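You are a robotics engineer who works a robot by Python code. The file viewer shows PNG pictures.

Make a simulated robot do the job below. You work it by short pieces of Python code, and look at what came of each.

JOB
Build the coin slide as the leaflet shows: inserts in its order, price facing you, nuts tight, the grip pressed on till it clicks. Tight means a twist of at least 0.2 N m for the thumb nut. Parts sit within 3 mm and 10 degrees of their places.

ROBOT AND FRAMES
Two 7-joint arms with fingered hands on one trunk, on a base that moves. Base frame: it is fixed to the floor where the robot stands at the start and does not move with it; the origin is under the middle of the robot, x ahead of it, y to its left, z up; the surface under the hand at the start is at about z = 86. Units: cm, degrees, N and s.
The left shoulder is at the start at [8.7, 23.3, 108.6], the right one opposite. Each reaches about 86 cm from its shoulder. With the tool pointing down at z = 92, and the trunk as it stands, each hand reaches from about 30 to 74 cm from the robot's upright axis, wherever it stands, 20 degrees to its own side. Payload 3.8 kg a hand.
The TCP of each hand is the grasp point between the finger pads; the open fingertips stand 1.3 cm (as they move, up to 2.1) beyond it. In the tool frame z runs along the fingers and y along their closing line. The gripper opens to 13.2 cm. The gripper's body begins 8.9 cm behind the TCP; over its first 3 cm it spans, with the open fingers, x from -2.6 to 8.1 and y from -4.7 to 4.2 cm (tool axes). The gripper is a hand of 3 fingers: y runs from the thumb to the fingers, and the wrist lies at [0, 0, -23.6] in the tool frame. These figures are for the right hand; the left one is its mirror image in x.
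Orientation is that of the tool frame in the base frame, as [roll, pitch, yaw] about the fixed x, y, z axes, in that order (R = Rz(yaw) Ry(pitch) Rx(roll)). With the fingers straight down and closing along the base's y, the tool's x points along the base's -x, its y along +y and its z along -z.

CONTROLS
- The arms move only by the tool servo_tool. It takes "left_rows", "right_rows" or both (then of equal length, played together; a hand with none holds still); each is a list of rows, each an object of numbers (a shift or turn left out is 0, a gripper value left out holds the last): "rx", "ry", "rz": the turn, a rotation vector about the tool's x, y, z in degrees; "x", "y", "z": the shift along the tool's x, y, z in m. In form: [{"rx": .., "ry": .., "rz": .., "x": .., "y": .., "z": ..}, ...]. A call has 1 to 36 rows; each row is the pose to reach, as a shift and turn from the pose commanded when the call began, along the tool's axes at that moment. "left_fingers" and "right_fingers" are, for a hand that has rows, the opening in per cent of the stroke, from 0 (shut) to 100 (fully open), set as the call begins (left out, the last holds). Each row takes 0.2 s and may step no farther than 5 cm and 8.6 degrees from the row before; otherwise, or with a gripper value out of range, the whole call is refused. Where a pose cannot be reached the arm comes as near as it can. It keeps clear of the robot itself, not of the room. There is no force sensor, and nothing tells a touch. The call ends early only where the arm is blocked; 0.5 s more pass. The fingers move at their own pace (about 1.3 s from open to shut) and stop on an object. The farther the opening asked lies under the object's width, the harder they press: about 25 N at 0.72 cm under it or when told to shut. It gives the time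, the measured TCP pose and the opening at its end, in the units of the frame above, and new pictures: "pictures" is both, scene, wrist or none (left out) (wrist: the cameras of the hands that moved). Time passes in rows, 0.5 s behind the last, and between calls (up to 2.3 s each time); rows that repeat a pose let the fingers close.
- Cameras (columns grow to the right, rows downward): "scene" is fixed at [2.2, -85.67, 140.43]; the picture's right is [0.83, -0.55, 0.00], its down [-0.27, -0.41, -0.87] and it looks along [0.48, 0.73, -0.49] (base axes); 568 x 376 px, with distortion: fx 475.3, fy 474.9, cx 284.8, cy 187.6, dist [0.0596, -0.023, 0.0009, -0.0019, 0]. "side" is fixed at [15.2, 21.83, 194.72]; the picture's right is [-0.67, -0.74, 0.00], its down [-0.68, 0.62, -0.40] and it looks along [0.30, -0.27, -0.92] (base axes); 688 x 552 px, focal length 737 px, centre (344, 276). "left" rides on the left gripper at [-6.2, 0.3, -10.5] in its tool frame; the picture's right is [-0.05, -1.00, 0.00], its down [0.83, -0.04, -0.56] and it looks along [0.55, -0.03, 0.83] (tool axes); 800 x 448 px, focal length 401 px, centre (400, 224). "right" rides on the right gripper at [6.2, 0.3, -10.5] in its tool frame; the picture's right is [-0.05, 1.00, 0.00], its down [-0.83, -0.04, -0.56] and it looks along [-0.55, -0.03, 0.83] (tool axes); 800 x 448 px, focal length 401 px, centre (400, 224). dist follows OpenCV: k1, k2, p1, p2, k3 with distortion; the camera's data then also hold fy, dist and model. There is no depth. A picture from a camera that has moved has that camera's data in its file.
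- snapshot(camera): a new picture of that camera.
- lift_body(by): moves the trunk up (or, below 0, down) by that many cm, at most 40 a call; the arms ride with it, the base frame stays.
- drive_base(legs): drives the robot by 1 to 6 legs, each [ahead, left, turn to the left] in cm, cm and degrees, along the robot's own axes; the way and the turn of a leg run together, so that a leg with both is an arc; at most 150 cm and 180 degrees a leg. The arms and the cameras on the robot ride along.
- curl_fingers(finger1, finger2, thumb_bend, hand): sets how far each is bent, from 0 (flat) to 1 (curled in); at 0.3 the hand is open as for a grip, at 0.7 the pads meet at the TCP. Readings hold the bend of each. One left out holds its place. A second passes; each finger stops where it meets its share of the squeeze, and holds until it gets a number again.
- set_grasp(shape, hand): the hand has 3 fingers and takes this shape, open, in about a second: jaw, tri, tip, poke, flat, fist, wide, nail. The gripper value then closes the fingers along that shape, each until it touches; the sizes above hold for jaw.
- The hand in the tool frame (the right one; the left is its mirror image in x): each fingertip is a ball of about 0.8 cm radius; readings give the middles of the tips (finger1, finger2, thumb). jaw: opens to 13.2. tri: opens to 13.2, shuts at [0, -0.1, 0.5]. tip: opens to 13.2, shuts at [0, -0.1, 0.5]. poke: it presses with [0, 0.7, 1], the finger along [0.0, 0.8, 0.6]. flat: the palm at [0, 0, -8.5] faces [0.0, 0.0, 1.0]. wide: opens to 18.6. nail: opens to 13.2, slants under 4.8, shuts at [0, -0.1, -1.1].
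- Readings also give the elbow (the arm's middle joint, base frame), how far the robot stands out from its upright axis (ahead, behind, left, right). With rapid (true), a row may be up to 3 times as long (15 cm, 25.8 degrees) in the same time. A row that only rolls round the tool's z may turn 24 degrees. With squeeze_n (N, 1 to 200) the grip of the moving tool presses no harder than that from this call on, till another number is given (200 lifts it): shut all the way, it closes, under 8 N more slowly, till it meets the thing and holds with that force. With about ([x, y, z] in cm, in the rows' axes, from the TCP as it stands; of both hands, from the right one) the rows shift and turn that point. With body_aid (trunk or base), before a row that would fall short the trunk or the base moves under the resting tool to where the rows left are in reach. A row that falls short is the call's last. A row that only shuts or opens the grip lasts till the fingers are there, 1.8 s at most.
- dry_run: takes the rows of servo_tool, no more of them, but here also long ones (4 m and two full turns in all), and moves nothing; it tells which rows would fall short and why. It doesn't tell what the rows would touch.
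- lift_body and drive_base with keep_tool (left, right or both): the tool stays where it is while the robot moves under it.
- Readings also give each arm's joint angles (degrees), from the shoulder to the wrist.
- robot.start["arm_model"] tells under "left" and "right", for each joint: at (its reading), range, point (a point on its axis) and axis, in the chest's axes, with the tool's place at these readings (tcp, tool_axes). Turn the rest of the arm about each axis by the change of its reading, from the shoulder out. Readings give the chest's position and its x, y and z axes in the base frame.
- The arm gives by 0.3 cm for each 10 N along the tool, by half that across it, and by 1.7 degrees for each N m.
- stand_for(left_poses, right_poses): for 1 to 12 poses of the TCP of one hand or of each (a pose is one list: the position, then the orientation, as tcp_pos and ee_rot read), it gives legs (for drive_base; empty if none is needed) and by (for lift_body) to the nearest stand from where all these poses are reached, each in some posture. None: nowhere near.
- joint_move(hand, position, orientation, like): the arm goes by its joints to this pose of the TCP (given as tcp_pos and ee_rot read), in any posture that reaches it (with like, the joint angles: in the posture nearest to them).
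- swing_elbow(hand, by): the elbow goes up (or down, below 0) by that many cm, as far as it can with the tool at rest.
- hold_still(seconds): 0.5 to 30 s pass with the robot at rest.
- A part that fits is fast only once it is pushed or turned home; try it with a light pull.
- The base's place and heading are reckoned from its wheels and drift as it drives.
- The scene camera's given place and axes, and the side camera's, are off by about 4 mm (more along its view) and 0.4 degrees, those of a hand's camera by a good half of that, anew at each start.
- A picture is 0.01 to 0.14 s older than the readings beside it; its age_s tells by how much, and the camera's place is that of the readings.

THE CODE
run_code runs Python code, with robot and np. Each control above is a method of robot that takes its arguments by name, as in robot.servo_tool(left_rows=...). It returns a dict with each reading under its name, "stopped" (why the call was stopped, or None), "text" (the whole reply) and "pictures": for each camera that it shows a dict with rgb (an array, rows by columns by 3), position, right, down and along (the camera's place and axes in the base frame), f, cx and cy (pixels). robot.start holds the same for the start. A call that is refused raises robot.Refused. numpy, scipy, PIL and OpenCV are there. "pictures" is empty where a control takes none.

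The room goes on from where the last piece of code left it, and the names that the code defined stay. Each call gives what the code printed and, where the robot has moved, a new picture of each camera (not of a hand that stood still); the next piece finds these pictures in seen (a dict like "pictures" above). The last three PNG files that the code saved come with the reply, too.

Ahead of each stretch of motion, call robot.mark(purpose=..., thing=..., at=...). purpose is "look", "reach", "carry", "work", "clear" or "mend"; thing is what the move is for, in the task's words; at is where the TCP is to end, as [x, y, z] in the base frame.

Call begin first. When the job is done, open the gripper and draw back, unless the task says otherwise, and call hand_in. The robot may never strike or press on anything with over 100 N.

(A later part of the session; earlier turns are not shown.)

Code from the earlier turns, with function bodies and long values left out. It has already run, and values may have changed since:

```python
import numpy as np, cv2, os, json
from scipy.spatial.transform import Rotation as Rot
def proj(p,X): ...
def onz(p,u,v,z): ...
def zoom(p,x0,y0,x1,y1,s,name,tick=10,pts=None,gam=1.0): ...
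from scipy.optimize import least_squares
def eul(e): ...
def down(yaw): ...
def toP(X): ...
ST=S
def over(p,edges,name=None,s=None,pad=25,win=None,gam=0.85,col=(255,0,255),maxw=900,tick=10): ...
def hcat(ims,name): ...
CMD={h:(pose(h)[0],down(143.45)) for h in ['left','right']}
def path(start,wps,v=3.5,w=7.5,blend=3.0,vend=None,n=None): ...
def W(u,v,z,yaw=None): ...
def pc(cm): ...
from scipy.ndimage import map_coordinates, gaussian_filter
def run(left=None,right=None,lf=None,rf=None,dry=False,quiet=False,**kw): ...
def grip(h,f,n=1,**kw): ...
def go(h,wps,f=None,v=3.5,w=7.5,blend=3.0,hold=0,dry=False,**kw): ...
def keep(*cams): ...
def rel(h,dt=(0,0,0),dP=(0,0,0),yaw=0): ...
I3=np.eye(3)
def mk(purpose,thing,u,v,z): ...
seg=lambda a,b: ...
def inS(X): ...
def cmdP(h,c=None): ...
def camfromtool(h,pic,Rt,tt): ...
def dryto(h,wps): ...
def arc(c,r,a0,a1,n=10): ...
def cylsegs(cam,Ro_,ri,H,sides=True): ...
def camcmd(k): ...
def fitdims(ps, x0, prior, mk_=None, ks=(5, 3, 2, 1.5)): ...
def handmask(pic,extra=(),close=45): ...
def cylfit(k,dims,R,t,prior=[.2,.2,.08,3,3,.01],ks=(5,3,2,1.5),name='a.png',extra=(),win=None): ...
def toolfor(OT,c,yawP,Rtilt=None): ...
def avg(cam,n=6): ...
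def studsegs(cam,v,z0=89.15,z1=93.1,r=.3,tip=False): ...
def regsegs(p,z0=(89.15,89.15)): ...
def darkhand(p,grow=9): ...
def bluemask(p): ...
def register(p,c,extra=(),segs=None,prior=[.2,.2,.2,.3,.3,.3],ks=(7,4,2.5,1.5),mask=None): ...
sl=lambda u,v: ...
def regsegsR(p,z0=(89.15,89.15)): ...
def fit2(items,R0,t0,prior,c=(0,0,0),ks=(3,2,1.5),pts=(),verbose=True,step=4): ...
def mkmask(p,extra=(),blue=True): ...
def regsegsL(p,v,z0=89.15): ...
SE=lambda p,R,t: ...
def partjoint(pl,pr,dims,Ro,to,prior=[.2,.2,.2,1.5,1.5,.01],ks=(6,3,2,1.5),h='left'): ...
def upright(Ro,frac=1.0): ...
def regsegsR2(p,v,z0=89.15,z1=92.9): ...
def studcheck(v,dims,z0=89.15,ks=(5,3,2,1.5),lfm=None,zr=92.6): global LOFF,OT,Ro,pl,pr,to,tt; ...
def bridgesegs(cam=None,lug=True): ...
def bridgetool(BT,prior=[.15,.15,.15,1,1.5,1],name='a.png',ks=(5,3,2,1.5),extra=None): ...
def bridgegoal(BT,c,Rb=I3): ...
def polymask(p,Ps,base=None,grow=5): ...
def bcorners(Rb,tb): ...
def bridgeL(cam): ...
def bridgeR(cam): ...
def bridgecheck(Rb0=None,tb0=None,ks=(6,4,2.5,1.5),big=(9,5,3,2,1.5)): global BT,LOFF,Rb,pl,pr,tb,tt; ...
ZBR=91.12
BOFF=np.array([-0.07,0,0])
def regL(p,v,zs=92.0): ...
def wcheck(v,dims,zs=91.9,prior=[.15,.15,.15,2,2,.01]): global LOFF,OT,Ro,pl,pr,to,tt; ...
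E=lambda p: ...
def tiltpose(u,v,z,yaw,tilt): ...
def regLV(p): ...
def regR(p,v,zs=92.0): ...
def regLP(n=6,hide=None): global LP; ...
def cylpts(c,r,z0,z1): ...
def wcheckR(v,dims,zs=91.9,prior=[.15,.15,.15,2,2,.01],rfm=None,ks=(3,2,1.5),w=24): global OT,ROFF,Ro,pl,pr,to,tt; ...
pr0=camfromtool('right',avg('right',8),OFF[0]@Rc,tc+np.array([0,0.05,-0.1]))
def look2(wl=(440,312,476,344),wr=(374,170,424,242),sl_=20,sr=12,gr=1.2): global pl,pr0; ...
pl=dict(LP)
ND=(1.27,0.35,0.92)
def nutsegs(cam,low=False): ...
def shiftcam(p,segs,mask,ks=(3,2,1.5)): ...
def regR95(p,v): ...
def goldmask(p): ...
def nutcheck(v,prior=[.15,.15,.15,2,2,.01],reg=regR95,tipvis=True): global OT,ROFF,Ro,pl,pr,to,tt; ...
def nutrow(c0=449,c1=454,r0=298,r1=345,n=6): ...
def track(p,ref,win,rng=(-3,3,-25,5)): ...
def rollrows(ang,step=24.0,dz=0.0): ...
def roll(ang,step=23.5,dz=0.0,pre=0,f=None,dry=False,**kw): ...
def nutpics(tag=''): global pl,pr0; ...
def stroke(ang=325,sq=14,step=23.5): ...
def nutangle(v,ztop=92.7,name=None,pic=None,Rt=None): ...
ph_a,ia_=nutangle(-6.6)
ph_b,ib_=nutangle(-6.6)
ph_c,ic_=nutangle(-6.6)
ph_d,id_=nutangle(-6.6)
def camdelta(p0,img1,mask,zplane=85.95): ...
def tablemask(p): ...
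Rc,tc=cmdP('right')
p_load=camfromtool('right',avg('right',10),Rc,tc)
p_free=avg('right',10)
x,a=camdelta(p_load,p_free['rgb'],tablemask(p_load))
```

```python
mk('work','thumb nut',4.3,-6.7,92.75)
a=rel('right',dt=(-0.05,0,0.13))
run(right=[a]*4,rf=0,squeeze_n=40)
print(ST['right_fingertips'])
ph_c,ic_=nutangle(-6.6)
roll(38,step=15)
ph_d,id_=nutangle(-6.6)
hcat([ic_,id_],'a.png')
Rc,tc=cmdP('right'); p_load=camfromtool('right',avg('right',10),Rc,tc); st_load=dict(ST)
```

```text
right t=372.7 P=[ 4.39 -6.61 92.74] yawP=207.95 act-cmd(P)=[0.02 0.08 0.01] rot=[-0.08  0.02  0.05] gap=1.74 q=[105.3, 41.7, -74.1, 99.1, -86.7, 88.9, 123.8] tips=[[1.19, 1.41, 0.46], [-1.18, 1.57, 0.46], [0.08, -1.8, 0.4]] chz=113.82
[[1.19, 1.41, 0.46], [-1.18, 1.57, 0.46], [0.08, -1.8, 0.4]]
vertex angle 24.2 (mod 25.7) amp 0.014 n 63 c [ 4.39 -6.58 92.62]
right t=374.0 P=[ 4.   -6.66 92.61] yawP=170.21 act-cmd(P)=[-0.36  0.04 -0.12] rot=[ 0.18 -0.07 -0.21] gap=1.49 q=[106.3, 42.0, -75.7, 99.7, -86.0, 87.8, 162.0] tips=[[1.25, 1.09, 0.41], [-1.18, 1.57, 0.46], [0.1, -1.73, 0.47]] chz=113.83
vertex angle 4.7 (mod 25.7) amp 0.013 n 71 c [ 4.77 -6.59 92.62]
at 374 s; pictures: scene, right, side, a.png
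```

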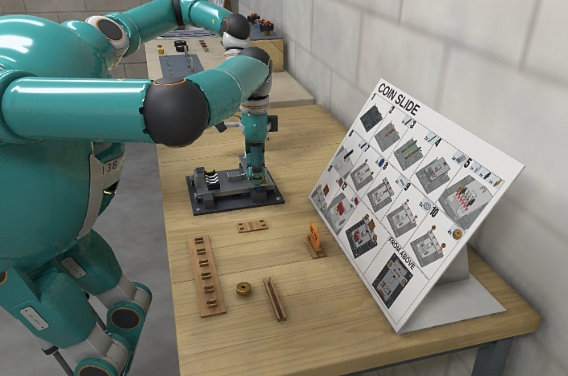

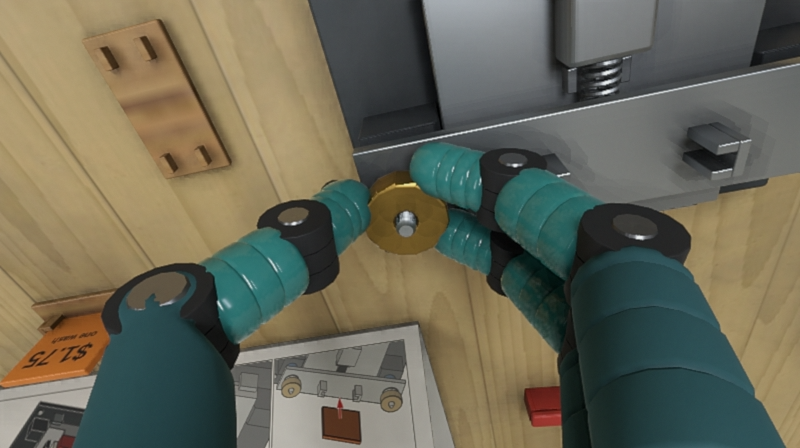

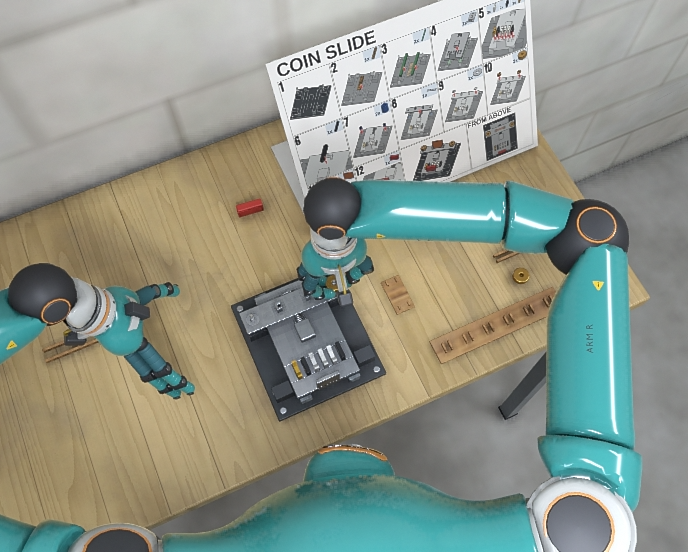

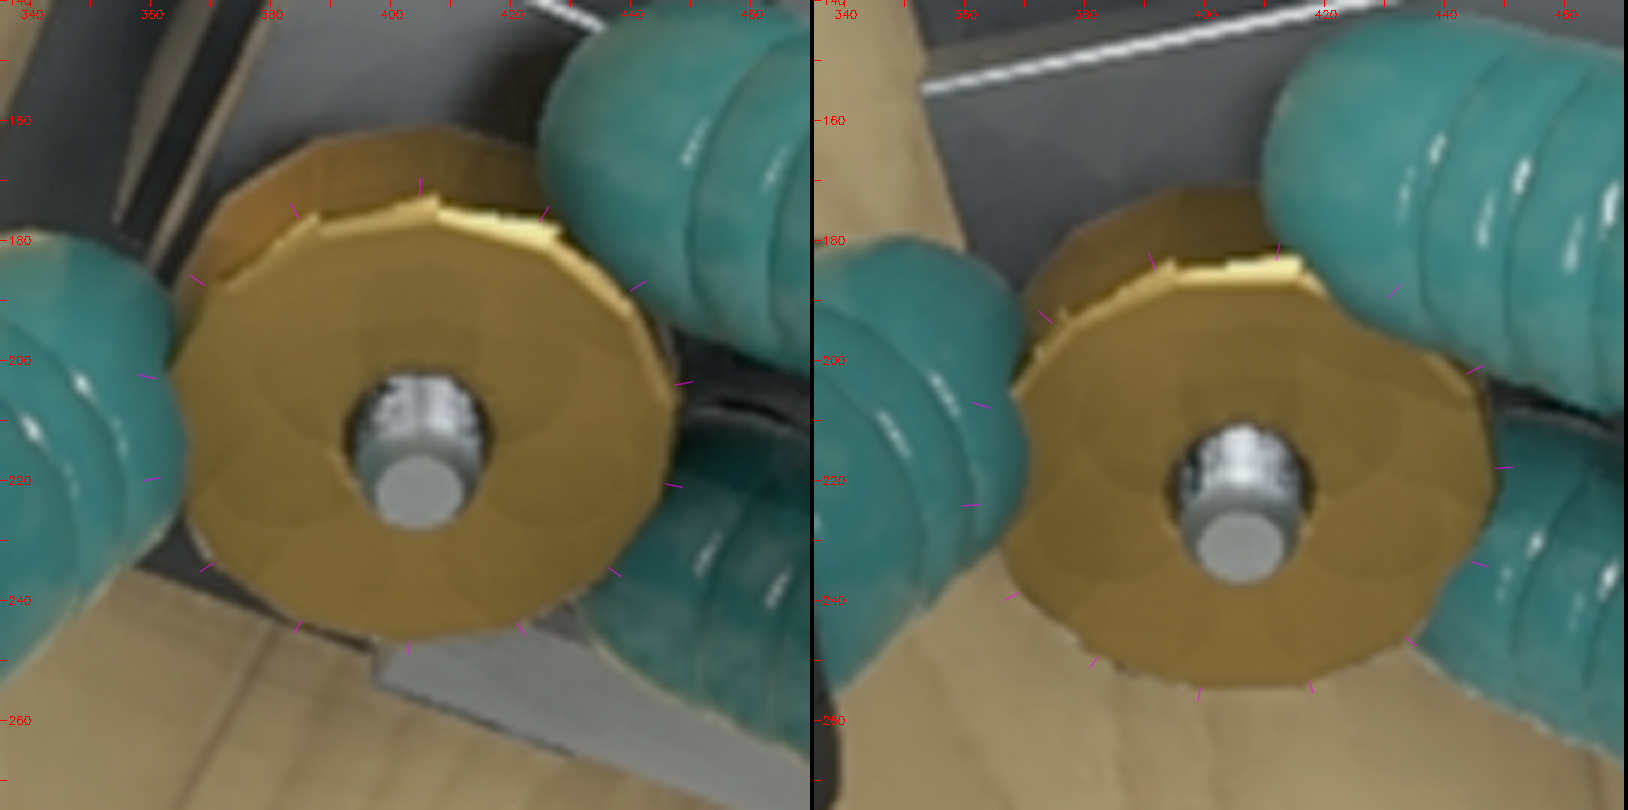

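```python
def sidetrack(i0,i1,win):
    f=lambda im:cv2.GaussianBlur(cv2.cvtColor(im,cv2.COLOR_RGB2GRAY).astype(np.float32),(0,0),.8)
    a,b=f(i0),f(i1); x0,y0,x1,y1=win; M=np.array([[1,0,x0],[0,1,y0]],np.float32)
    _,M=cv2.findTransformECC(a[y0:y1,x0:x1],b,M,cv2.MOTION_TRANSLATION,(3,100,1e-7),None,1); return M[:,2]-[x0,y0]
s_load=avg('side',16)
mk('clear','thumb nut',4.3,-6.7,97)
grip('right',pc(3.3),n=1)
p_free=avg('right',10); s_free=avg('side',16)
x,a=camdelta(p_load,p_free['rgb'],tablemask(p_load))
print(np.array(ST['right_joint angles'])-st_load['right_joint angles'],np.array(ST['right_tcp_pos'])-st_load['right_tcp_pos'],np.array(ST['right_ee_rot'])-st_load['right_ee_rot'],np.array(ST['right_elbow'])-st_load['right_elbow'],ST['right_elbow'])
ph_e,_=nutangle(-6.6)
zoom(s_load,290,160,650,300,4,'a.png',tick=10)
for nm,w in [('wrist',(345,178,392,232)),('fore',(495,180,520,240)),('fore2',(560,195,590,250)),('elbow',(575,200,620,250))]: print(nm,sidetrack(s_load['rgb'],s_free['rgb'],w))
```

```text
right t=375.3 P=[ 4.47 -6.66 92.69] yawP=170.02 act-cmd(P)=[ 0.11  0.03 -0.04] rot=[ 0.15  0.02 -0.02] gap=3.21 q=[106.3, 41.9, -75.6, 99.0, -86.0, 87.8, 161.6] tips=[[1.28, 2.55, 0.59], [-1.16, 2.37, 0.7], [-0.01, -2.62, 0.37]] chz=113.85
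hand moved [0.356, -0.069, 0.07, 0.062, -0.117, -0.145] n 239 med 0.29
[ 0.  -0.1  0.1 -0.7  0.   0.  -0.4] [ 0.22 -0.31  0.17] [-0.1  0.  -0.1] [ 0.37  0.16 -0.32] [24.15, -25.09, 117.19]
vertex angle 5.1 (mod 25.7) amp 0.011 n 97 c [ 4.33 -6.46 92.62]
wrist [-0.31 -2.5 ]
fore [-0.86 -1.55]
fore2 [-1.   -0.84]
elbow [-1.02 -0.77]
at 375 s; pictures: scene, right, side, a.png
```

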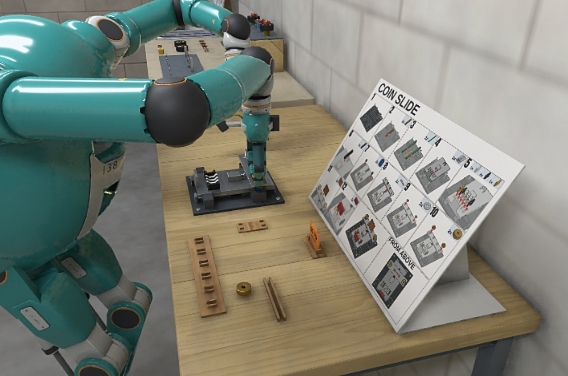

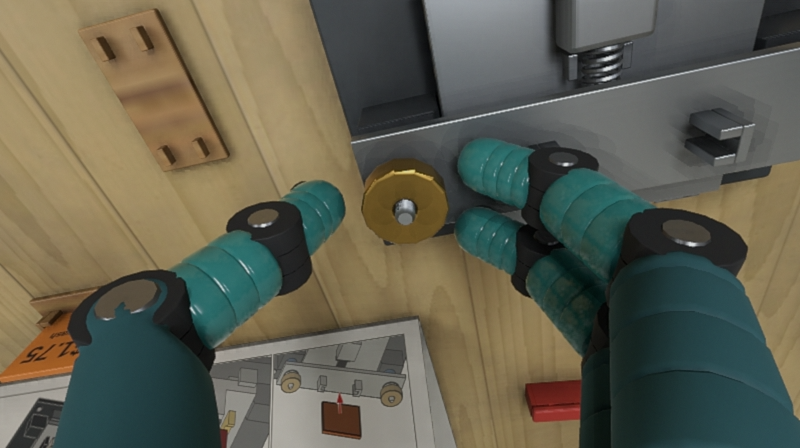

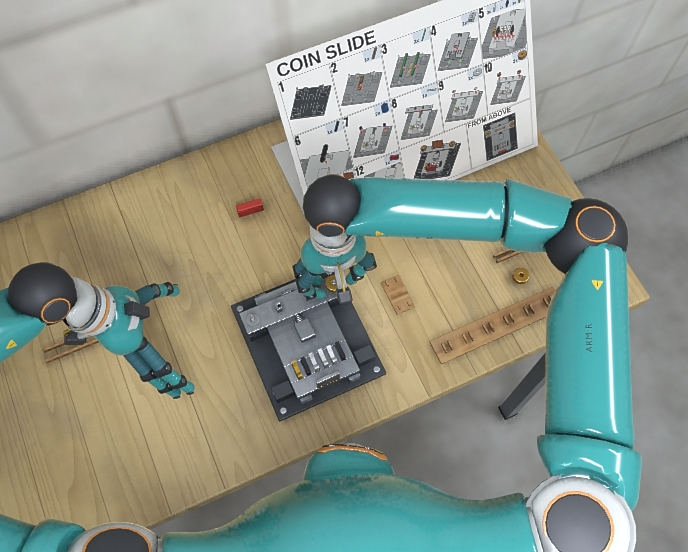

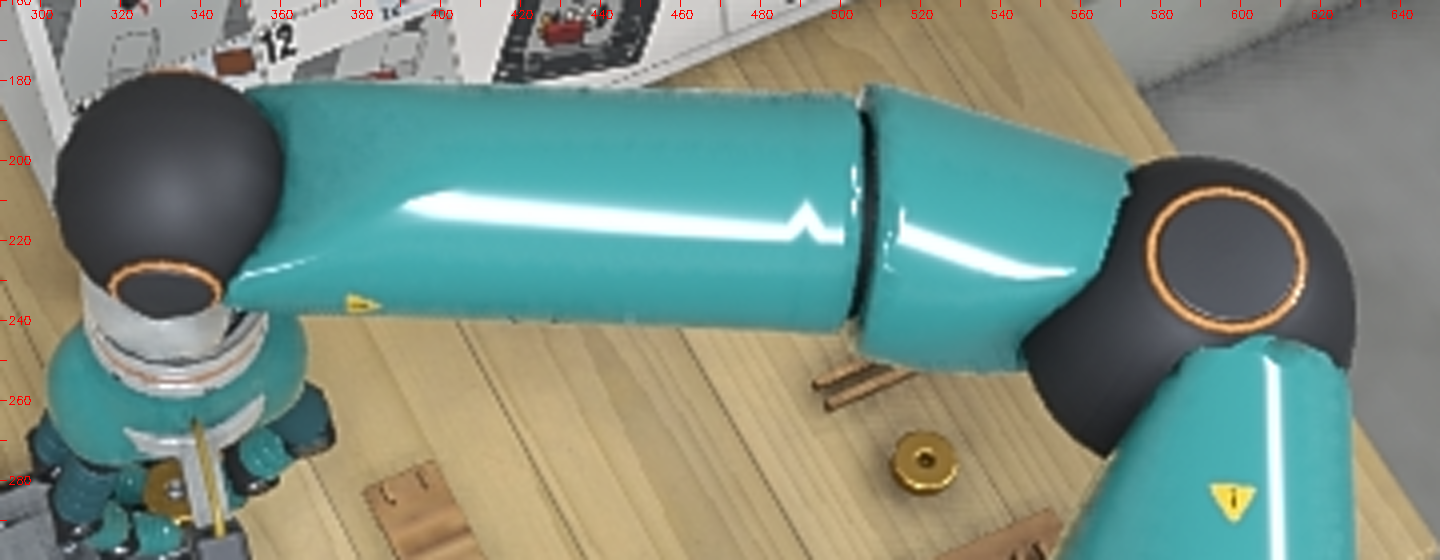

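```python
def ysteps(u0,v0,z0,y0,pts):
    pass
R0=down(0); c=np.array([-4.57,-35.07,0])-R0@np.array([0,0.18,0])-np.array([0.05,0.08,0])
mk('reach','thumb nut',c[0],c[1],87.68)
u0,v0,z0=cmdP('right')[1]
wps=[W(u0,v0,95.6,-190),W(2.5,-13,97,-150),W(-1.2,-24.5,96,-75),W(c[0],c[1],91.5,0),W(c[0],c[1],89.2,0)]
x=path(CMD['right'],wps,3.0,8.4,2.5); x+=path(x[-1],[W(c[0],c[1],87.68,0)],0.6)
print(len(x)); run(right=x,dry=True)
run(right=x,rf=pc(3.8))
k=keep('right')
R,t=cylfit(k,ND,eul([180,0,0]),np.array([0,0.18,1.15]),prior=[.3,.3,.1,.5,.5,.01],win=[310,130,500,290],name='a.png')
```

```text
32
right hand would fall short: row 25, 26, 27, 28, 29, 30, 31, 32 (row 25: joint 3, 7 at its end (1 is at the shoulder); short by 0.4 cm and 117.0 degrees; another posture of the arm reaches the last pose; with body_aid the robot looks for a place from which the rows are in reach)
right t=382.0 P=[ -4.6  -34.99  87.67] yawP=359.62 act-cmd(P)=[ 0.02 -0.02 -0.01] rot=[ 0.03 -0.13  0.38] gap=3.67 q=[79.9, 81.7, -65.6, 108.3, -89.5, 81.3, -62.4] tips=[[1.19, 2.65, 0.64], [-1.23, 2.73, 0.58], [0.04, -2.76, 0.42]] chz=114.12
kept ['139right']
fit [-0.07  0.03 -0.12 -0.23 -1.04 -0.  ] sd [0.02 0.   0.04 0.43 0.59 0.01] n 70 med 0.67 
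fit [ 0.03  0.    0.07 -0.17 -2.52 -0.  ] sd [0.03 0.01 0.06 0.51 0.83 0.01] n 51 med 0.47 
in tool t [0.02 0.16 1.2 ] rpy [179.61   3.56  -0.02]
a.png win [310, 130, 500, 290] s 6
at 382 s; pictures: scene, right, side, a.png
```

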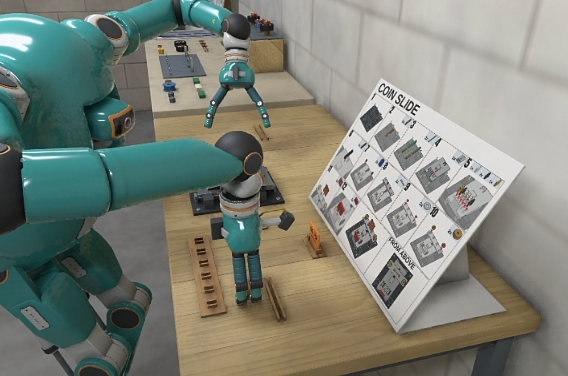

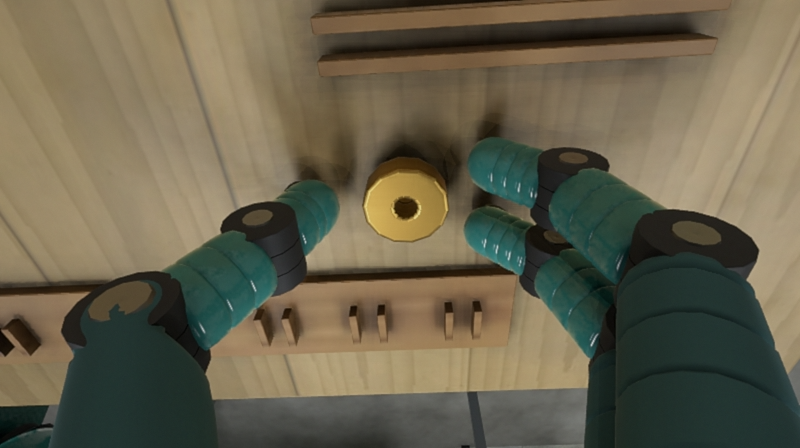

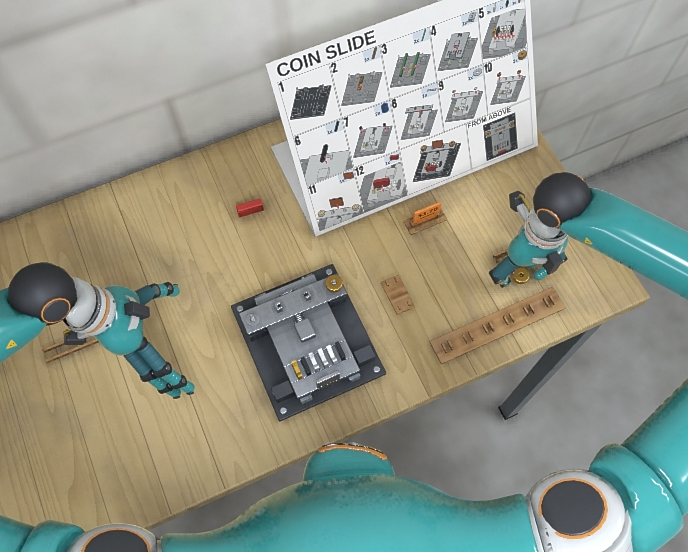

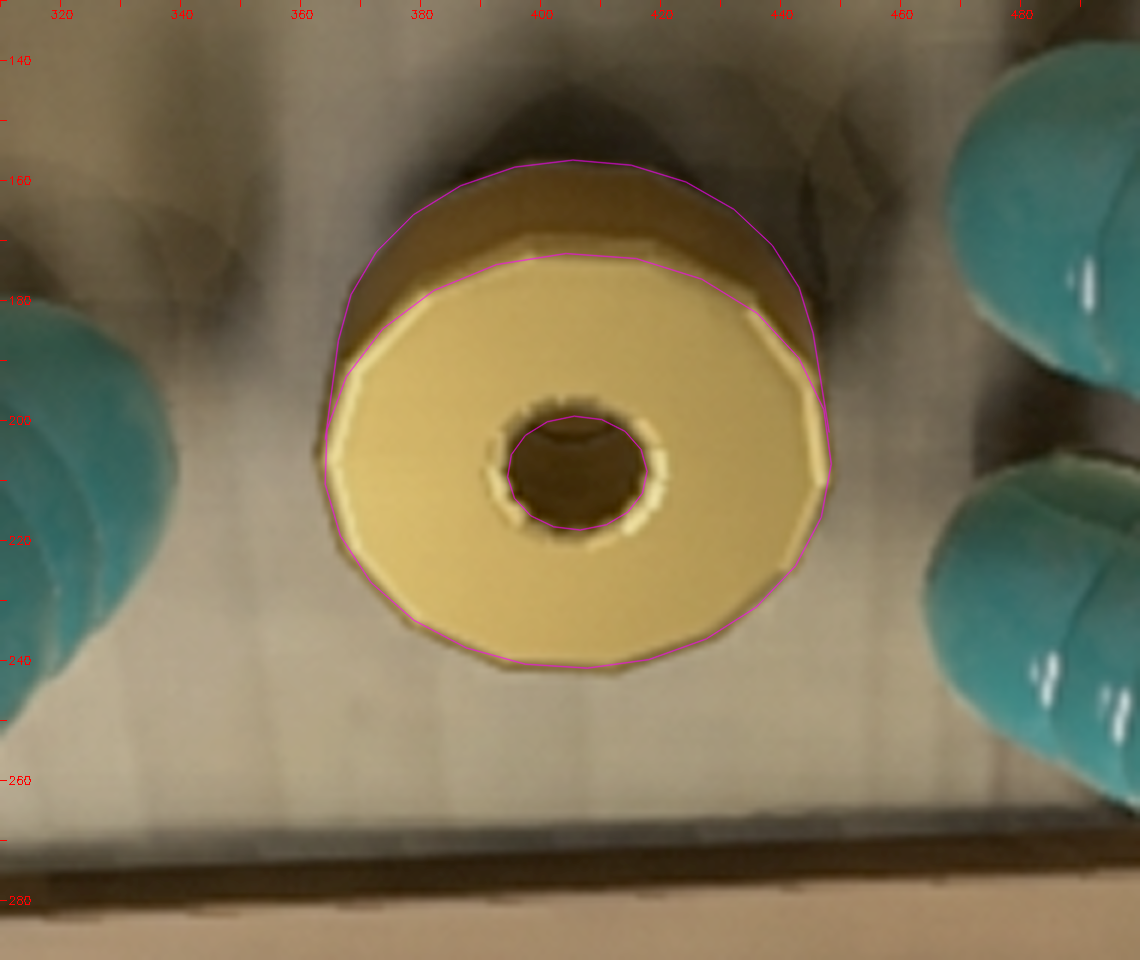

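```python
grip('right',0,n=6,squeeze_n=12)
print(ST['right_fingertips']); k0=keep('right')
mk('carry','thumb nut',4.4,6.6,95.5)
go('right',[rel('right',dP=(0,0,3.5))],v=0.9)
k=keep('right')
R,t=cylfit(k,ND,eul([180,0,0]),np.array([-0.02,0.13,1.2]),prior=[.3,.3,.1,2,2,.01],win=[330,140,480,270],name='a.png')
OT=(eul([180,0,0]),np.array([0.0,t[1],1.57]))
tgt=toolfor(OT,(4.5-0.13,6.6-0.03,93.7+0.06),95); print(toP(tgt[0]))
wps=[W(-2,-29,96.5,15),W(3.8,0,97,85),(tgt[0]+np.array([0,0,1.0]),tgt[1]),tgt]
dryto('right',wps)
```

```text
right t=384.2 P=[ -4.6  -34.97  87.67] yawP=359.62 act-cmd(P)=[ 0.02 -0.   -0.01] rot=[ 0.04 -0.12  0.38] gap=1.65 q=[79.9, 81.7, -65.6, 108.3, -89.5, 81.3, -62.3] tips=[[1.19, 1.46, 0.5], [-1.2, 1.6, 0.48], [0.07, -1.86, 0.32]] chz=114.12
[[1.19, 1.46, 0.5], [-1.2, 1.6, 0.48], [0.07, -1.86, 0.32]]
kept ['140right']
right t=385.9 P=[ -4.55 -34.85  91.09] yawP=359.74 act-cmd(P)=[ 0.07  0.12 -0.09] rot=[ 0.02 -0.07  0.26] gap=1.73 q=[85.2, 84.0, -66.0, 109.1, -85.5, 84.3, -62.6] tips=[[1.19, 1.46, 0.5], [-1.2, 1.6, 0.48], [-0.02, -1.7, 0.38]] chz=113.85
kept ['141right']
fit [-0.07 -0.04 -0.01  1.02 -3.04 -0.  ] sd [0.02 0.01 0.04 0.8  0.57 0.01] n 52 med 0.45 
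fit [-0.01  0.   -0.01 -0.03 -0.14 -0.  ] sd [0.03 0.01 0.05 0.92 0.64 0.01] n 40 med 0.24 
in tool t [-0.04  0.15  1.22] rpy [-179.01    3.18    0.03]
a.png win [330, 140, 480, 270] s 6
[ 4.22  6.56 95.33]
every row is in reach
at 386 s; pictures: scene, right, side, a.png
```

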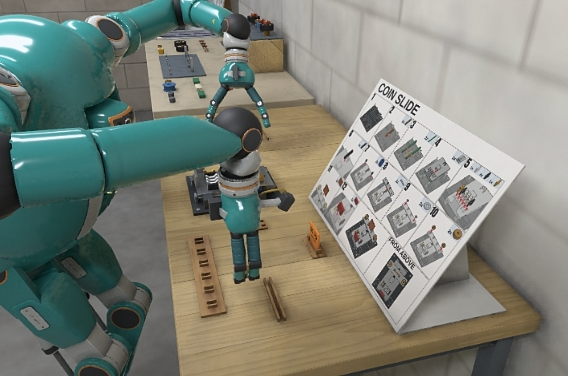

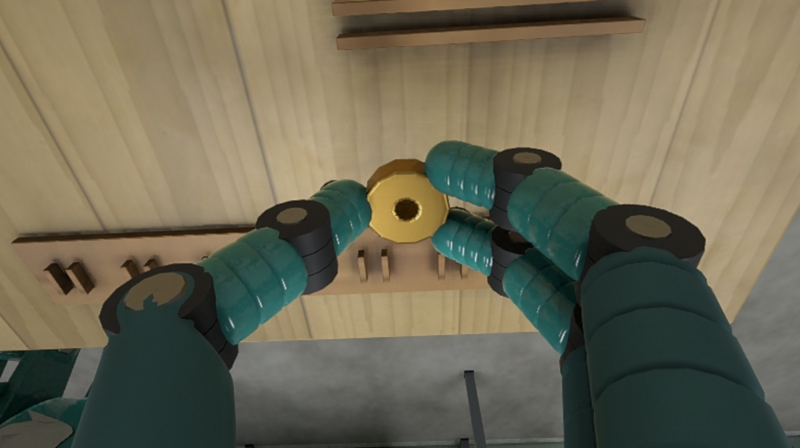

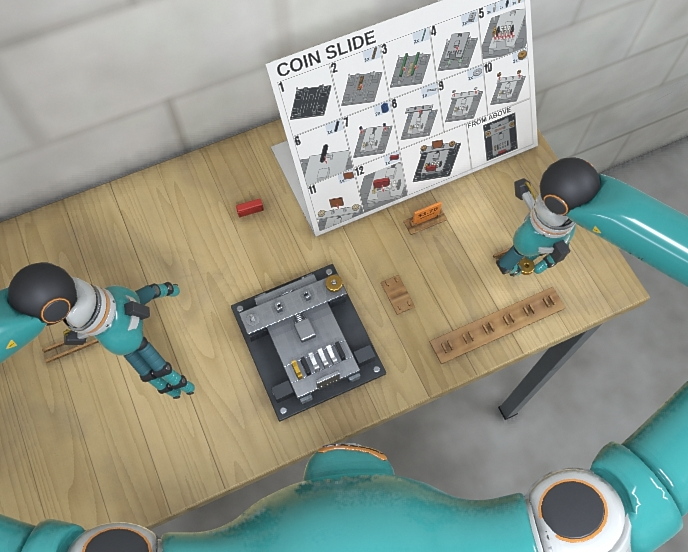

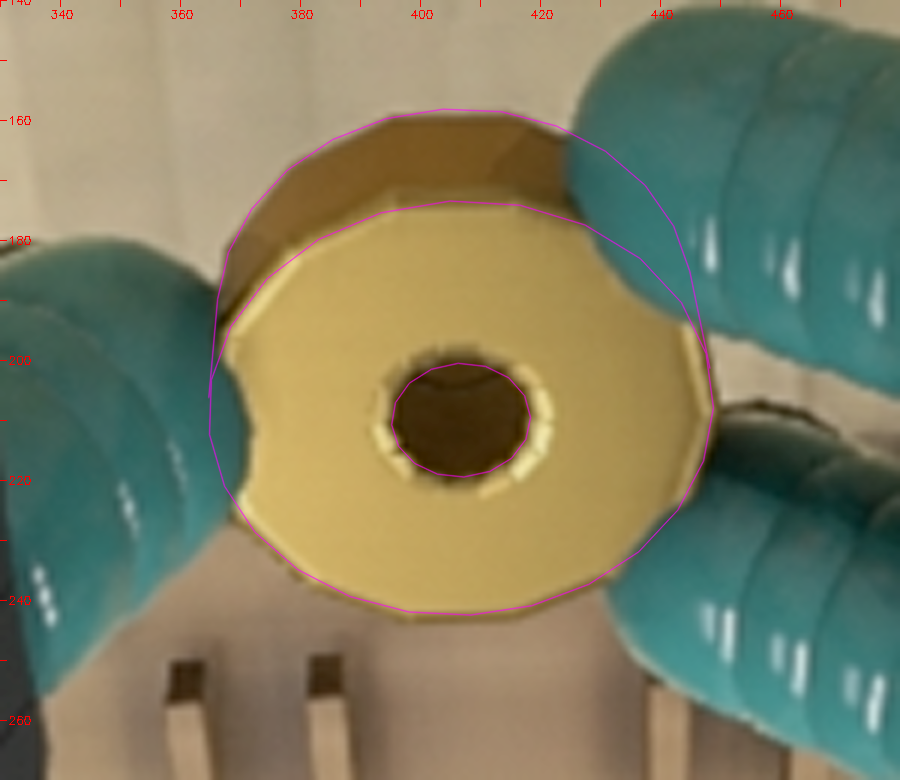

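```python
go('right',wps,v=3.8,w=8.2,blend=3.0,hold=1)
k=keep('right','left')
look2(wl=(405,225,470,320),wr=(340,110,470,260),sl_=8,sr=5,gr=.8)
```

```text
right t=389.5 P=[ 4.2   6.73 95.29] yawP=94.95 act-cmd(P)=[-0.02  0.18 -0.04] rot=[-0.11  0.21  0.05] gap=1.73 q=[109.3, 20.8, -68.4, 87.6, -89.0, 95.3, -113.5] tips=[[1.19, 1.46, 0.5], [-1.2, 1.6, 0.48], [-0.02, -1.7, 0.38]] chz=113.86
kept ['142right', '142left']
at 389 s; pictures: scene, right, side, a.png
```

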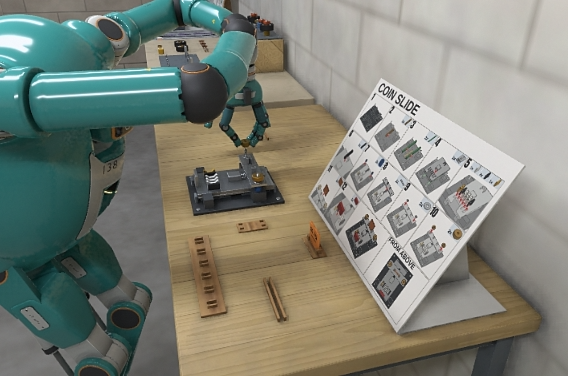

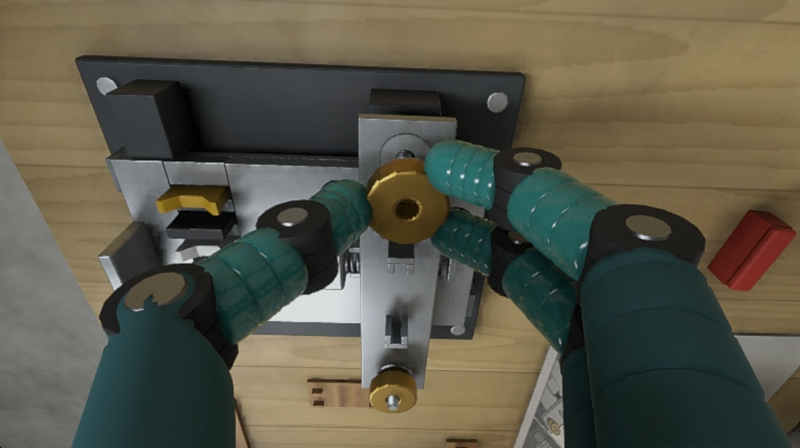

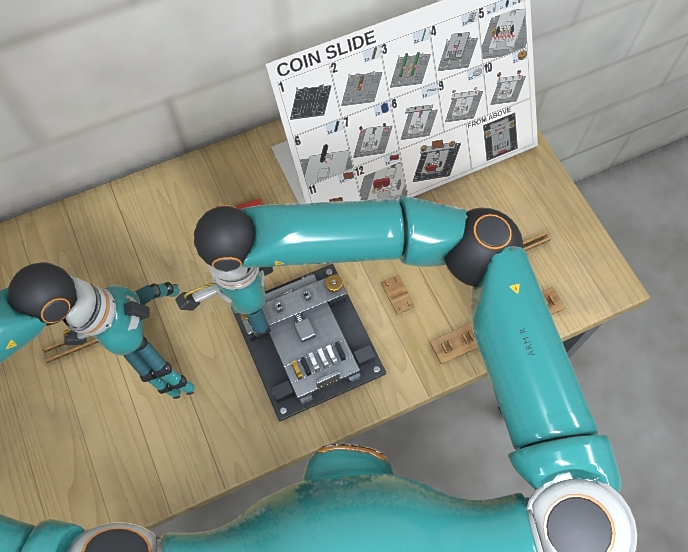

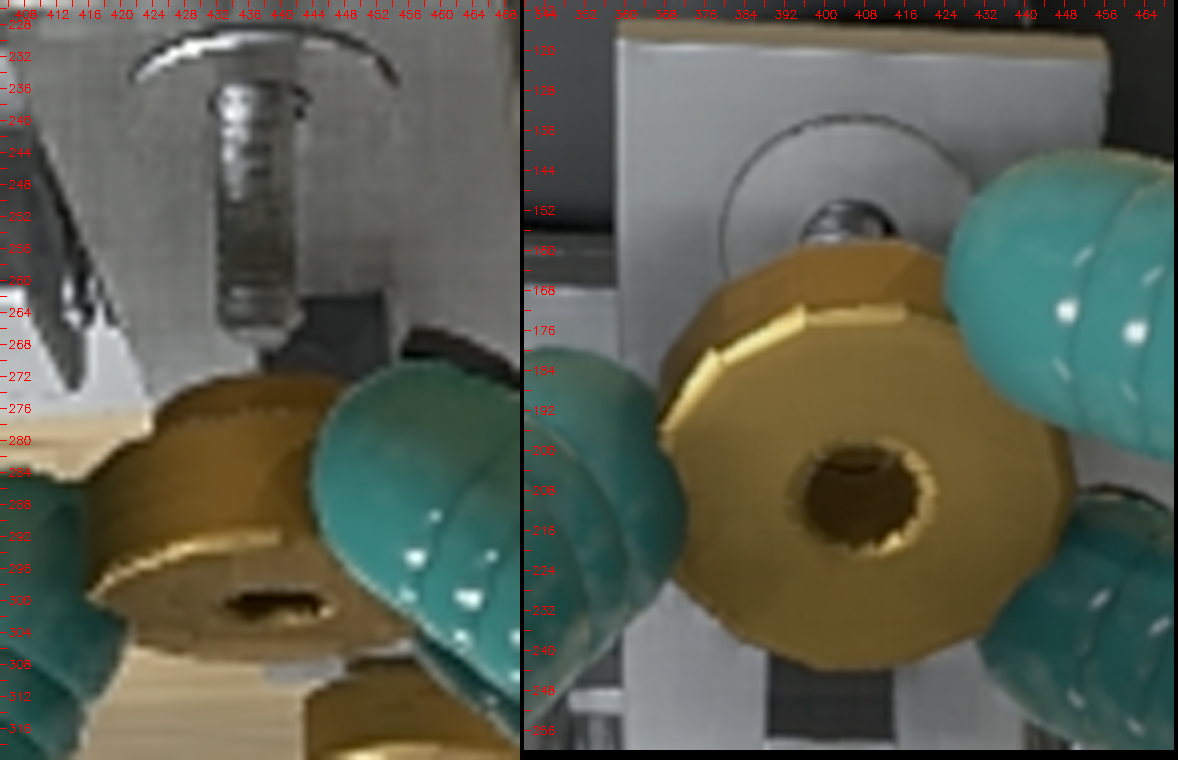

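```python
def regR95L(p,v):
    z=ZBR; a,b=2.74+BOFF[0],6.26+BOFF[0]; S=[seg((a,-7.95,z),(a,7.95,z)),seg((b,-7.95,z),(b,7.95,z)),seg((a,7.95,z),(b,7.95,z))]
    S+=arc((4.52,v,91.26),.98,0,360,24)+studsegs(p['position'],v,91.3,92.0)*4
    S+=[seg((6.5,8.6,86.82),(9.3,8.6,86.82)),seg((9.8,8.3,86.82),(9.8,-8,86.82)),seg((6,7.97,89.05),(3,7.97,89.05))]
    return S
ROFF=(I3,np.array([0.05,0.12,-0.06])); OT=(eul([180,0,0]),np.array([0.0,0.15,1.57]))
nutcheck(6.6,prior=[.15,.15,.1,1,1,.01],reg=regR95L)
```

```text
fit2 [-0.04  0.02  0.   -0.   -0.    0.  ] sd [0.01 0.01 0.   0.02 0.02 0.05] n [122] med 0.35
shift -0.03610030690350641 -1.7984274753431464
fit2 [ 0.08 -0.03  0.14  0.41 -0.09  0.  ] sd [0.01 0.01 0.01 0.66 0.44 0.01] n [88, 31] med 0.47
nut bottom [ 4.47  6.75 93.84] axis [ 0.42 -0.05]
tool-cmd [ 0.09  0.1  -0.06]
in tool t [0.08 0.17 1.43] rpy [-179.59    0.09    0.  ]
at 389 s; pictures: a.png
```

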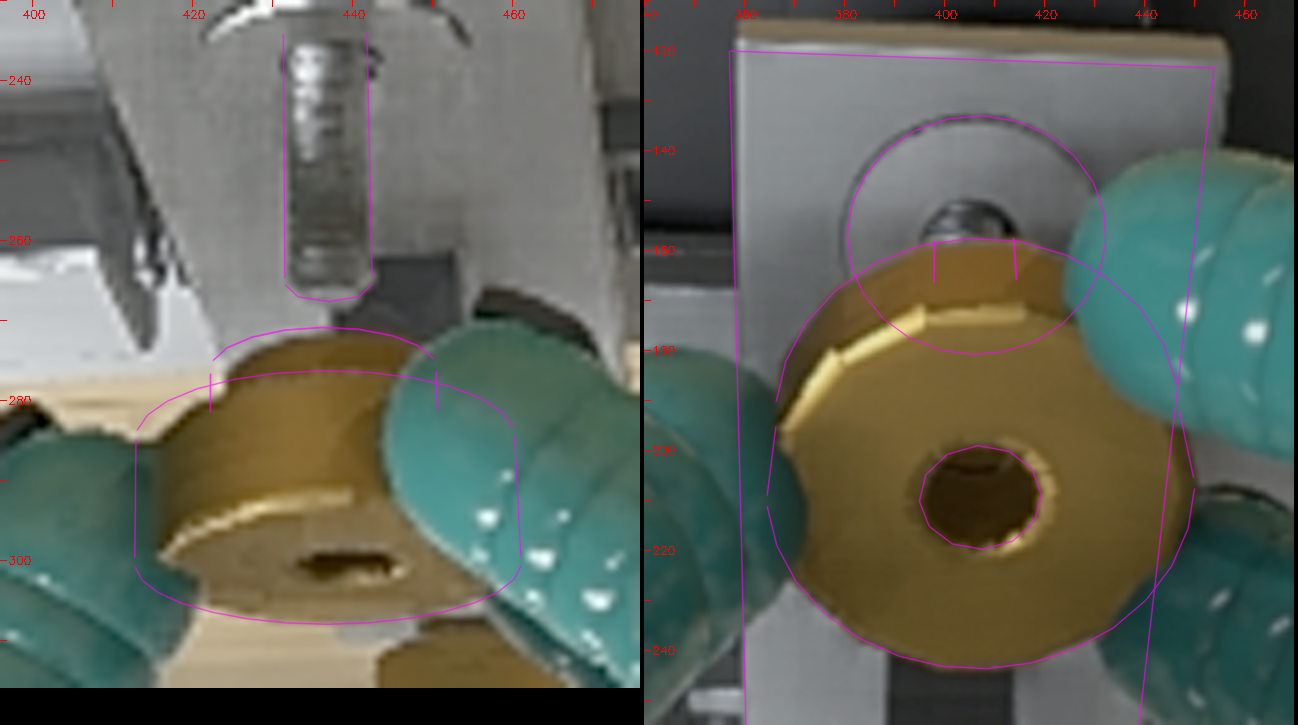

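```python
go('right',[rel('right',dP=(-0.08,-0.17,-0.64))],v=0.6,hold=1)
look2(wl=(408,225,468,310),wr=(355,110,455,250),sl_=9,sr=5,gr=.8)
```

```text
right t=390.3 P=[ 4.32  6.46 94.66] yawP=94.97 act-cmd(P)=[ 0.18  0.08 -0.03] rot=[-0.19  0.19  0.03] gap=1.76 q=[108.6, 21.2, -68.8, 88.3, -89.6, 94.8, -113.3] tips=[[1.19, 1.46, 0.5], [-1.2, 1.6, 0.48], [-0.02, -1.7, 0.38]] chz=113.86
at 390 s; pictures: scene, right, side, a.png
```

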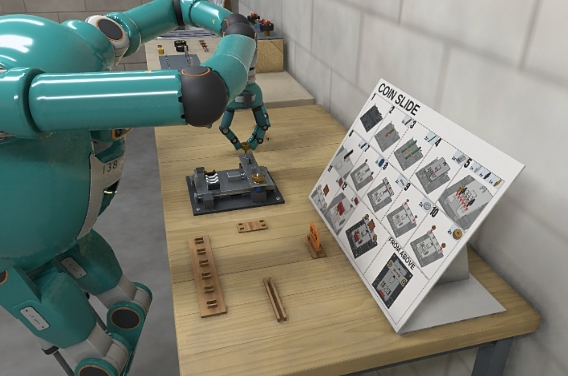

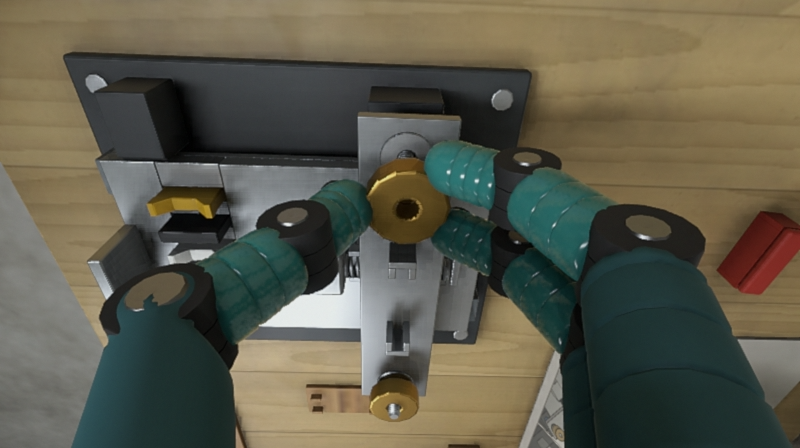

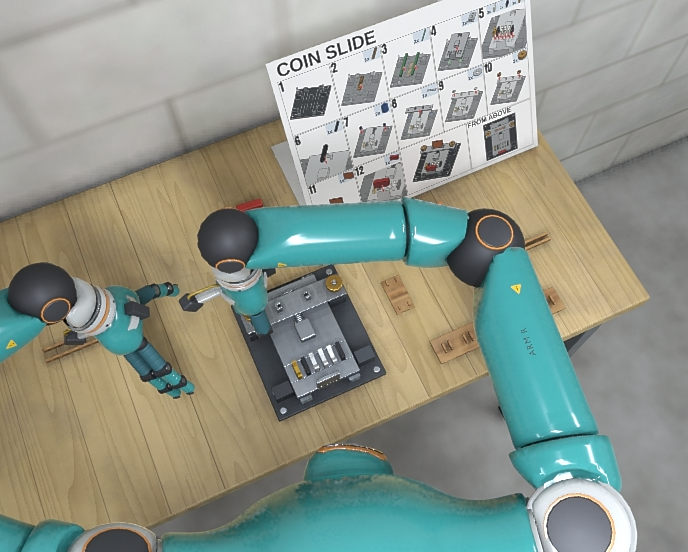

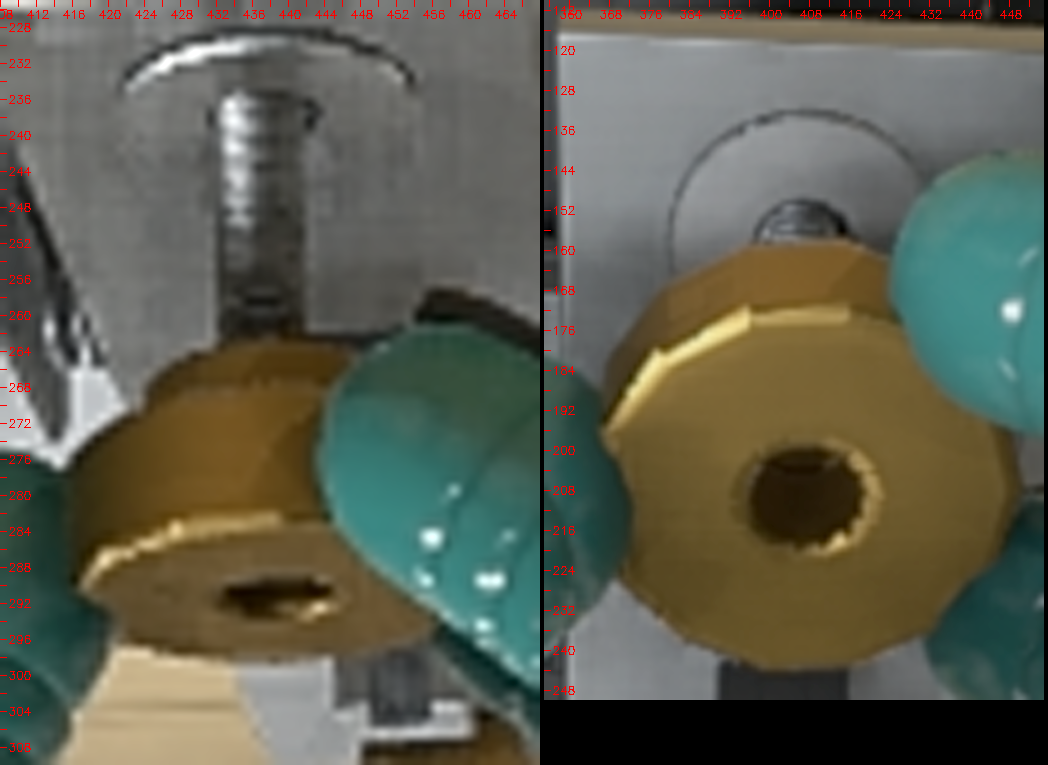

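```python
ref=dict(pl)
a=rel('right',dP=(-0.06,0.05,0)); b=rel('right',dP=(-0.06,0.05,-0.5))
run(right=[a]+path(a,[b],0.18))
print(ST['right_fingertips'])
look2(wl=(408,225,468,310),wr=(355,110,455,250),sl_=9,sr=5,gr=.8)
print(track(pl,ref,(420,270,442,296)))
```

```text
right t=391.8 P=[ 4.21  6.56 94.19] yawP=94.94 act-cmd(P)=[ 0.13  0.12 -0.  ] rot=[-0.24  0.12  0.06] gap=1.77 q=[108.1, 21.1, -69.2, 88.7, -90.0, 94.3, -113.1] tips=[[1.19, 1.46, 0.5], [-1.2, 1.6, 0.48], [-0.06, -1.68, 0.31]] chz=113.86
[[1.19, 1.46, 0.5], [-1.2, 1.6, 0.48], [-0.06, -1.68, 0.31]]
(np.float64(-1.83), np.float64(-9.33), 0.92)
at 392 s; pictures: scene, right, side, a.png
```

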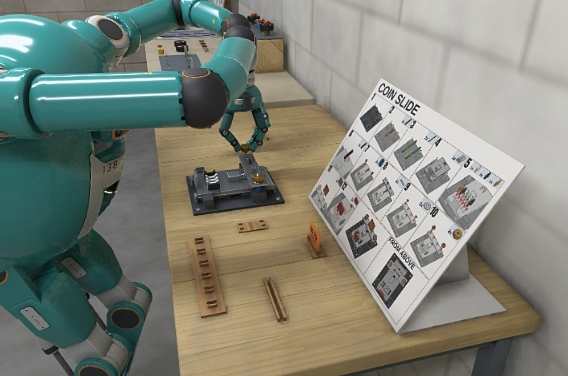

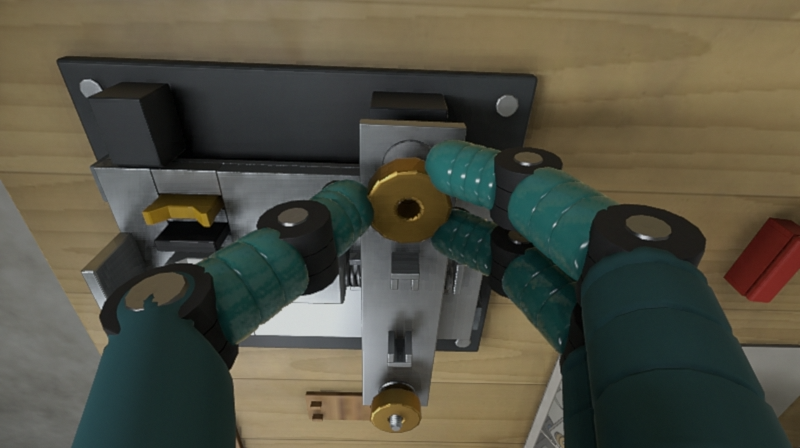

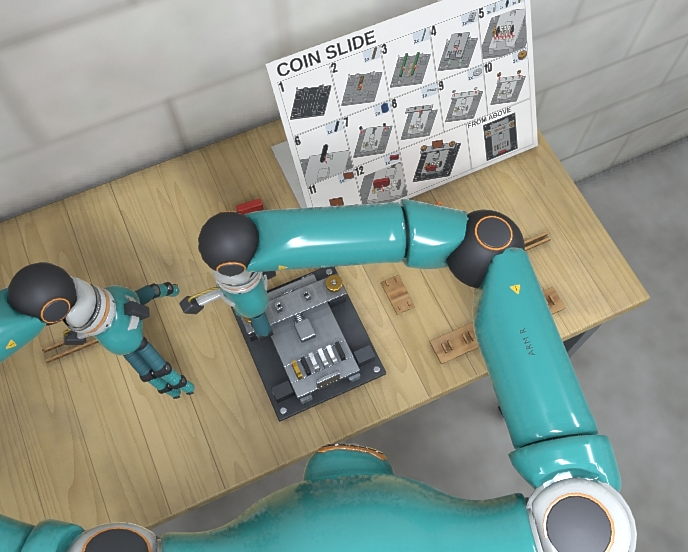

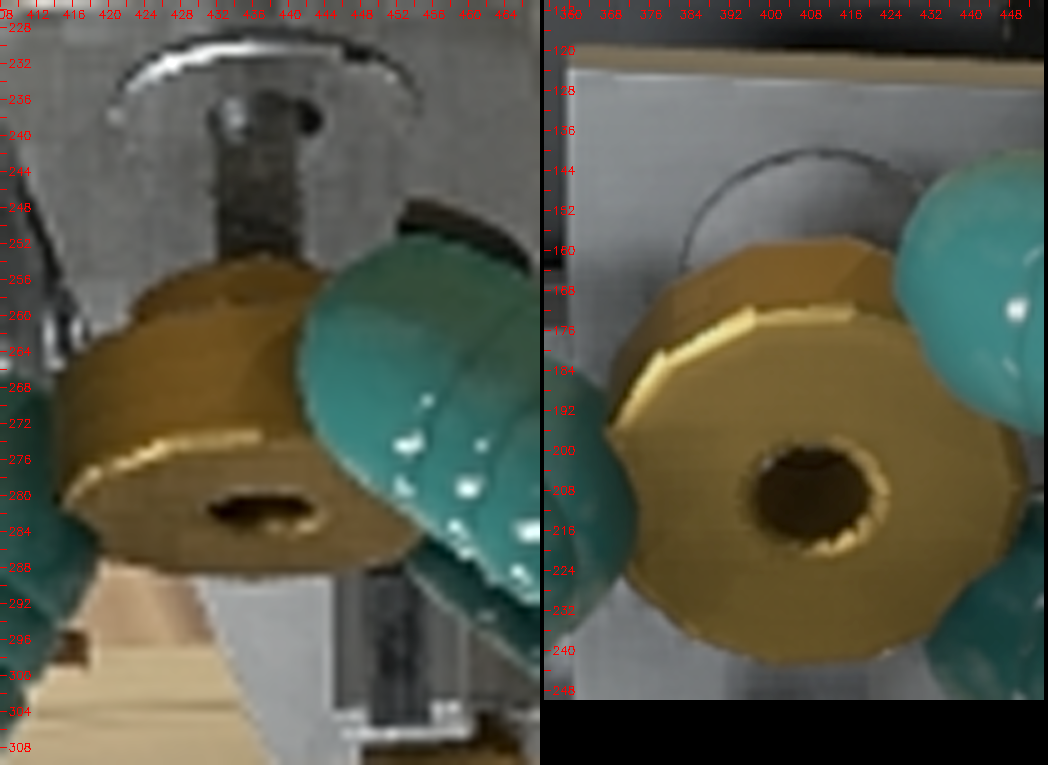

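```python
mk('work','thumb nut',4.2,6.45,93.0)
p,Rm=rel('right',dP=(0.1,0,0)); p[2]=93.0
go('right',[(p,Rm)],v=0.3)
def nutpics(tag=''):
    global pl,pr0
    pr0=avg('right',4); pl=avg('left',8); return zoom(pr0,345,145,460,265,5,None,gam=.8,tick=5),zoom(pl,408,222,468,285,9,None,tick=2)
A0=nutpics(); print(ST["right joints allow a turn about the tool's z of"])
hcat(list(A0),'a.png')
roll(275,dry=True)
```

```text
right t=393.2 P=[ 4.25  6.72 93.22] yawP=94.99 act-cmd(P)=[0.07 0.28 0.22] rot=[-0.24  0.22  0.01] gap=1.78 q=[107.3, 20.7, -69.9, 88.2, -90.9, 93.5, -113.4] tips=[[1.19, 1.46, 0.5], [-1.28, 1.5, 0.45], [-0.06, -1.68, 0.31]] chz=113.87
[290.0, -50.0]
every row is in reach
right fingertips at the last pose, as now bent (base frame): [[50.9, 7.6, 92.5], [53.2, 6.9, 92.5], [51.1, 4.2, 92.7]]
at 393 s; pictures: scene, right, side, a.png
```

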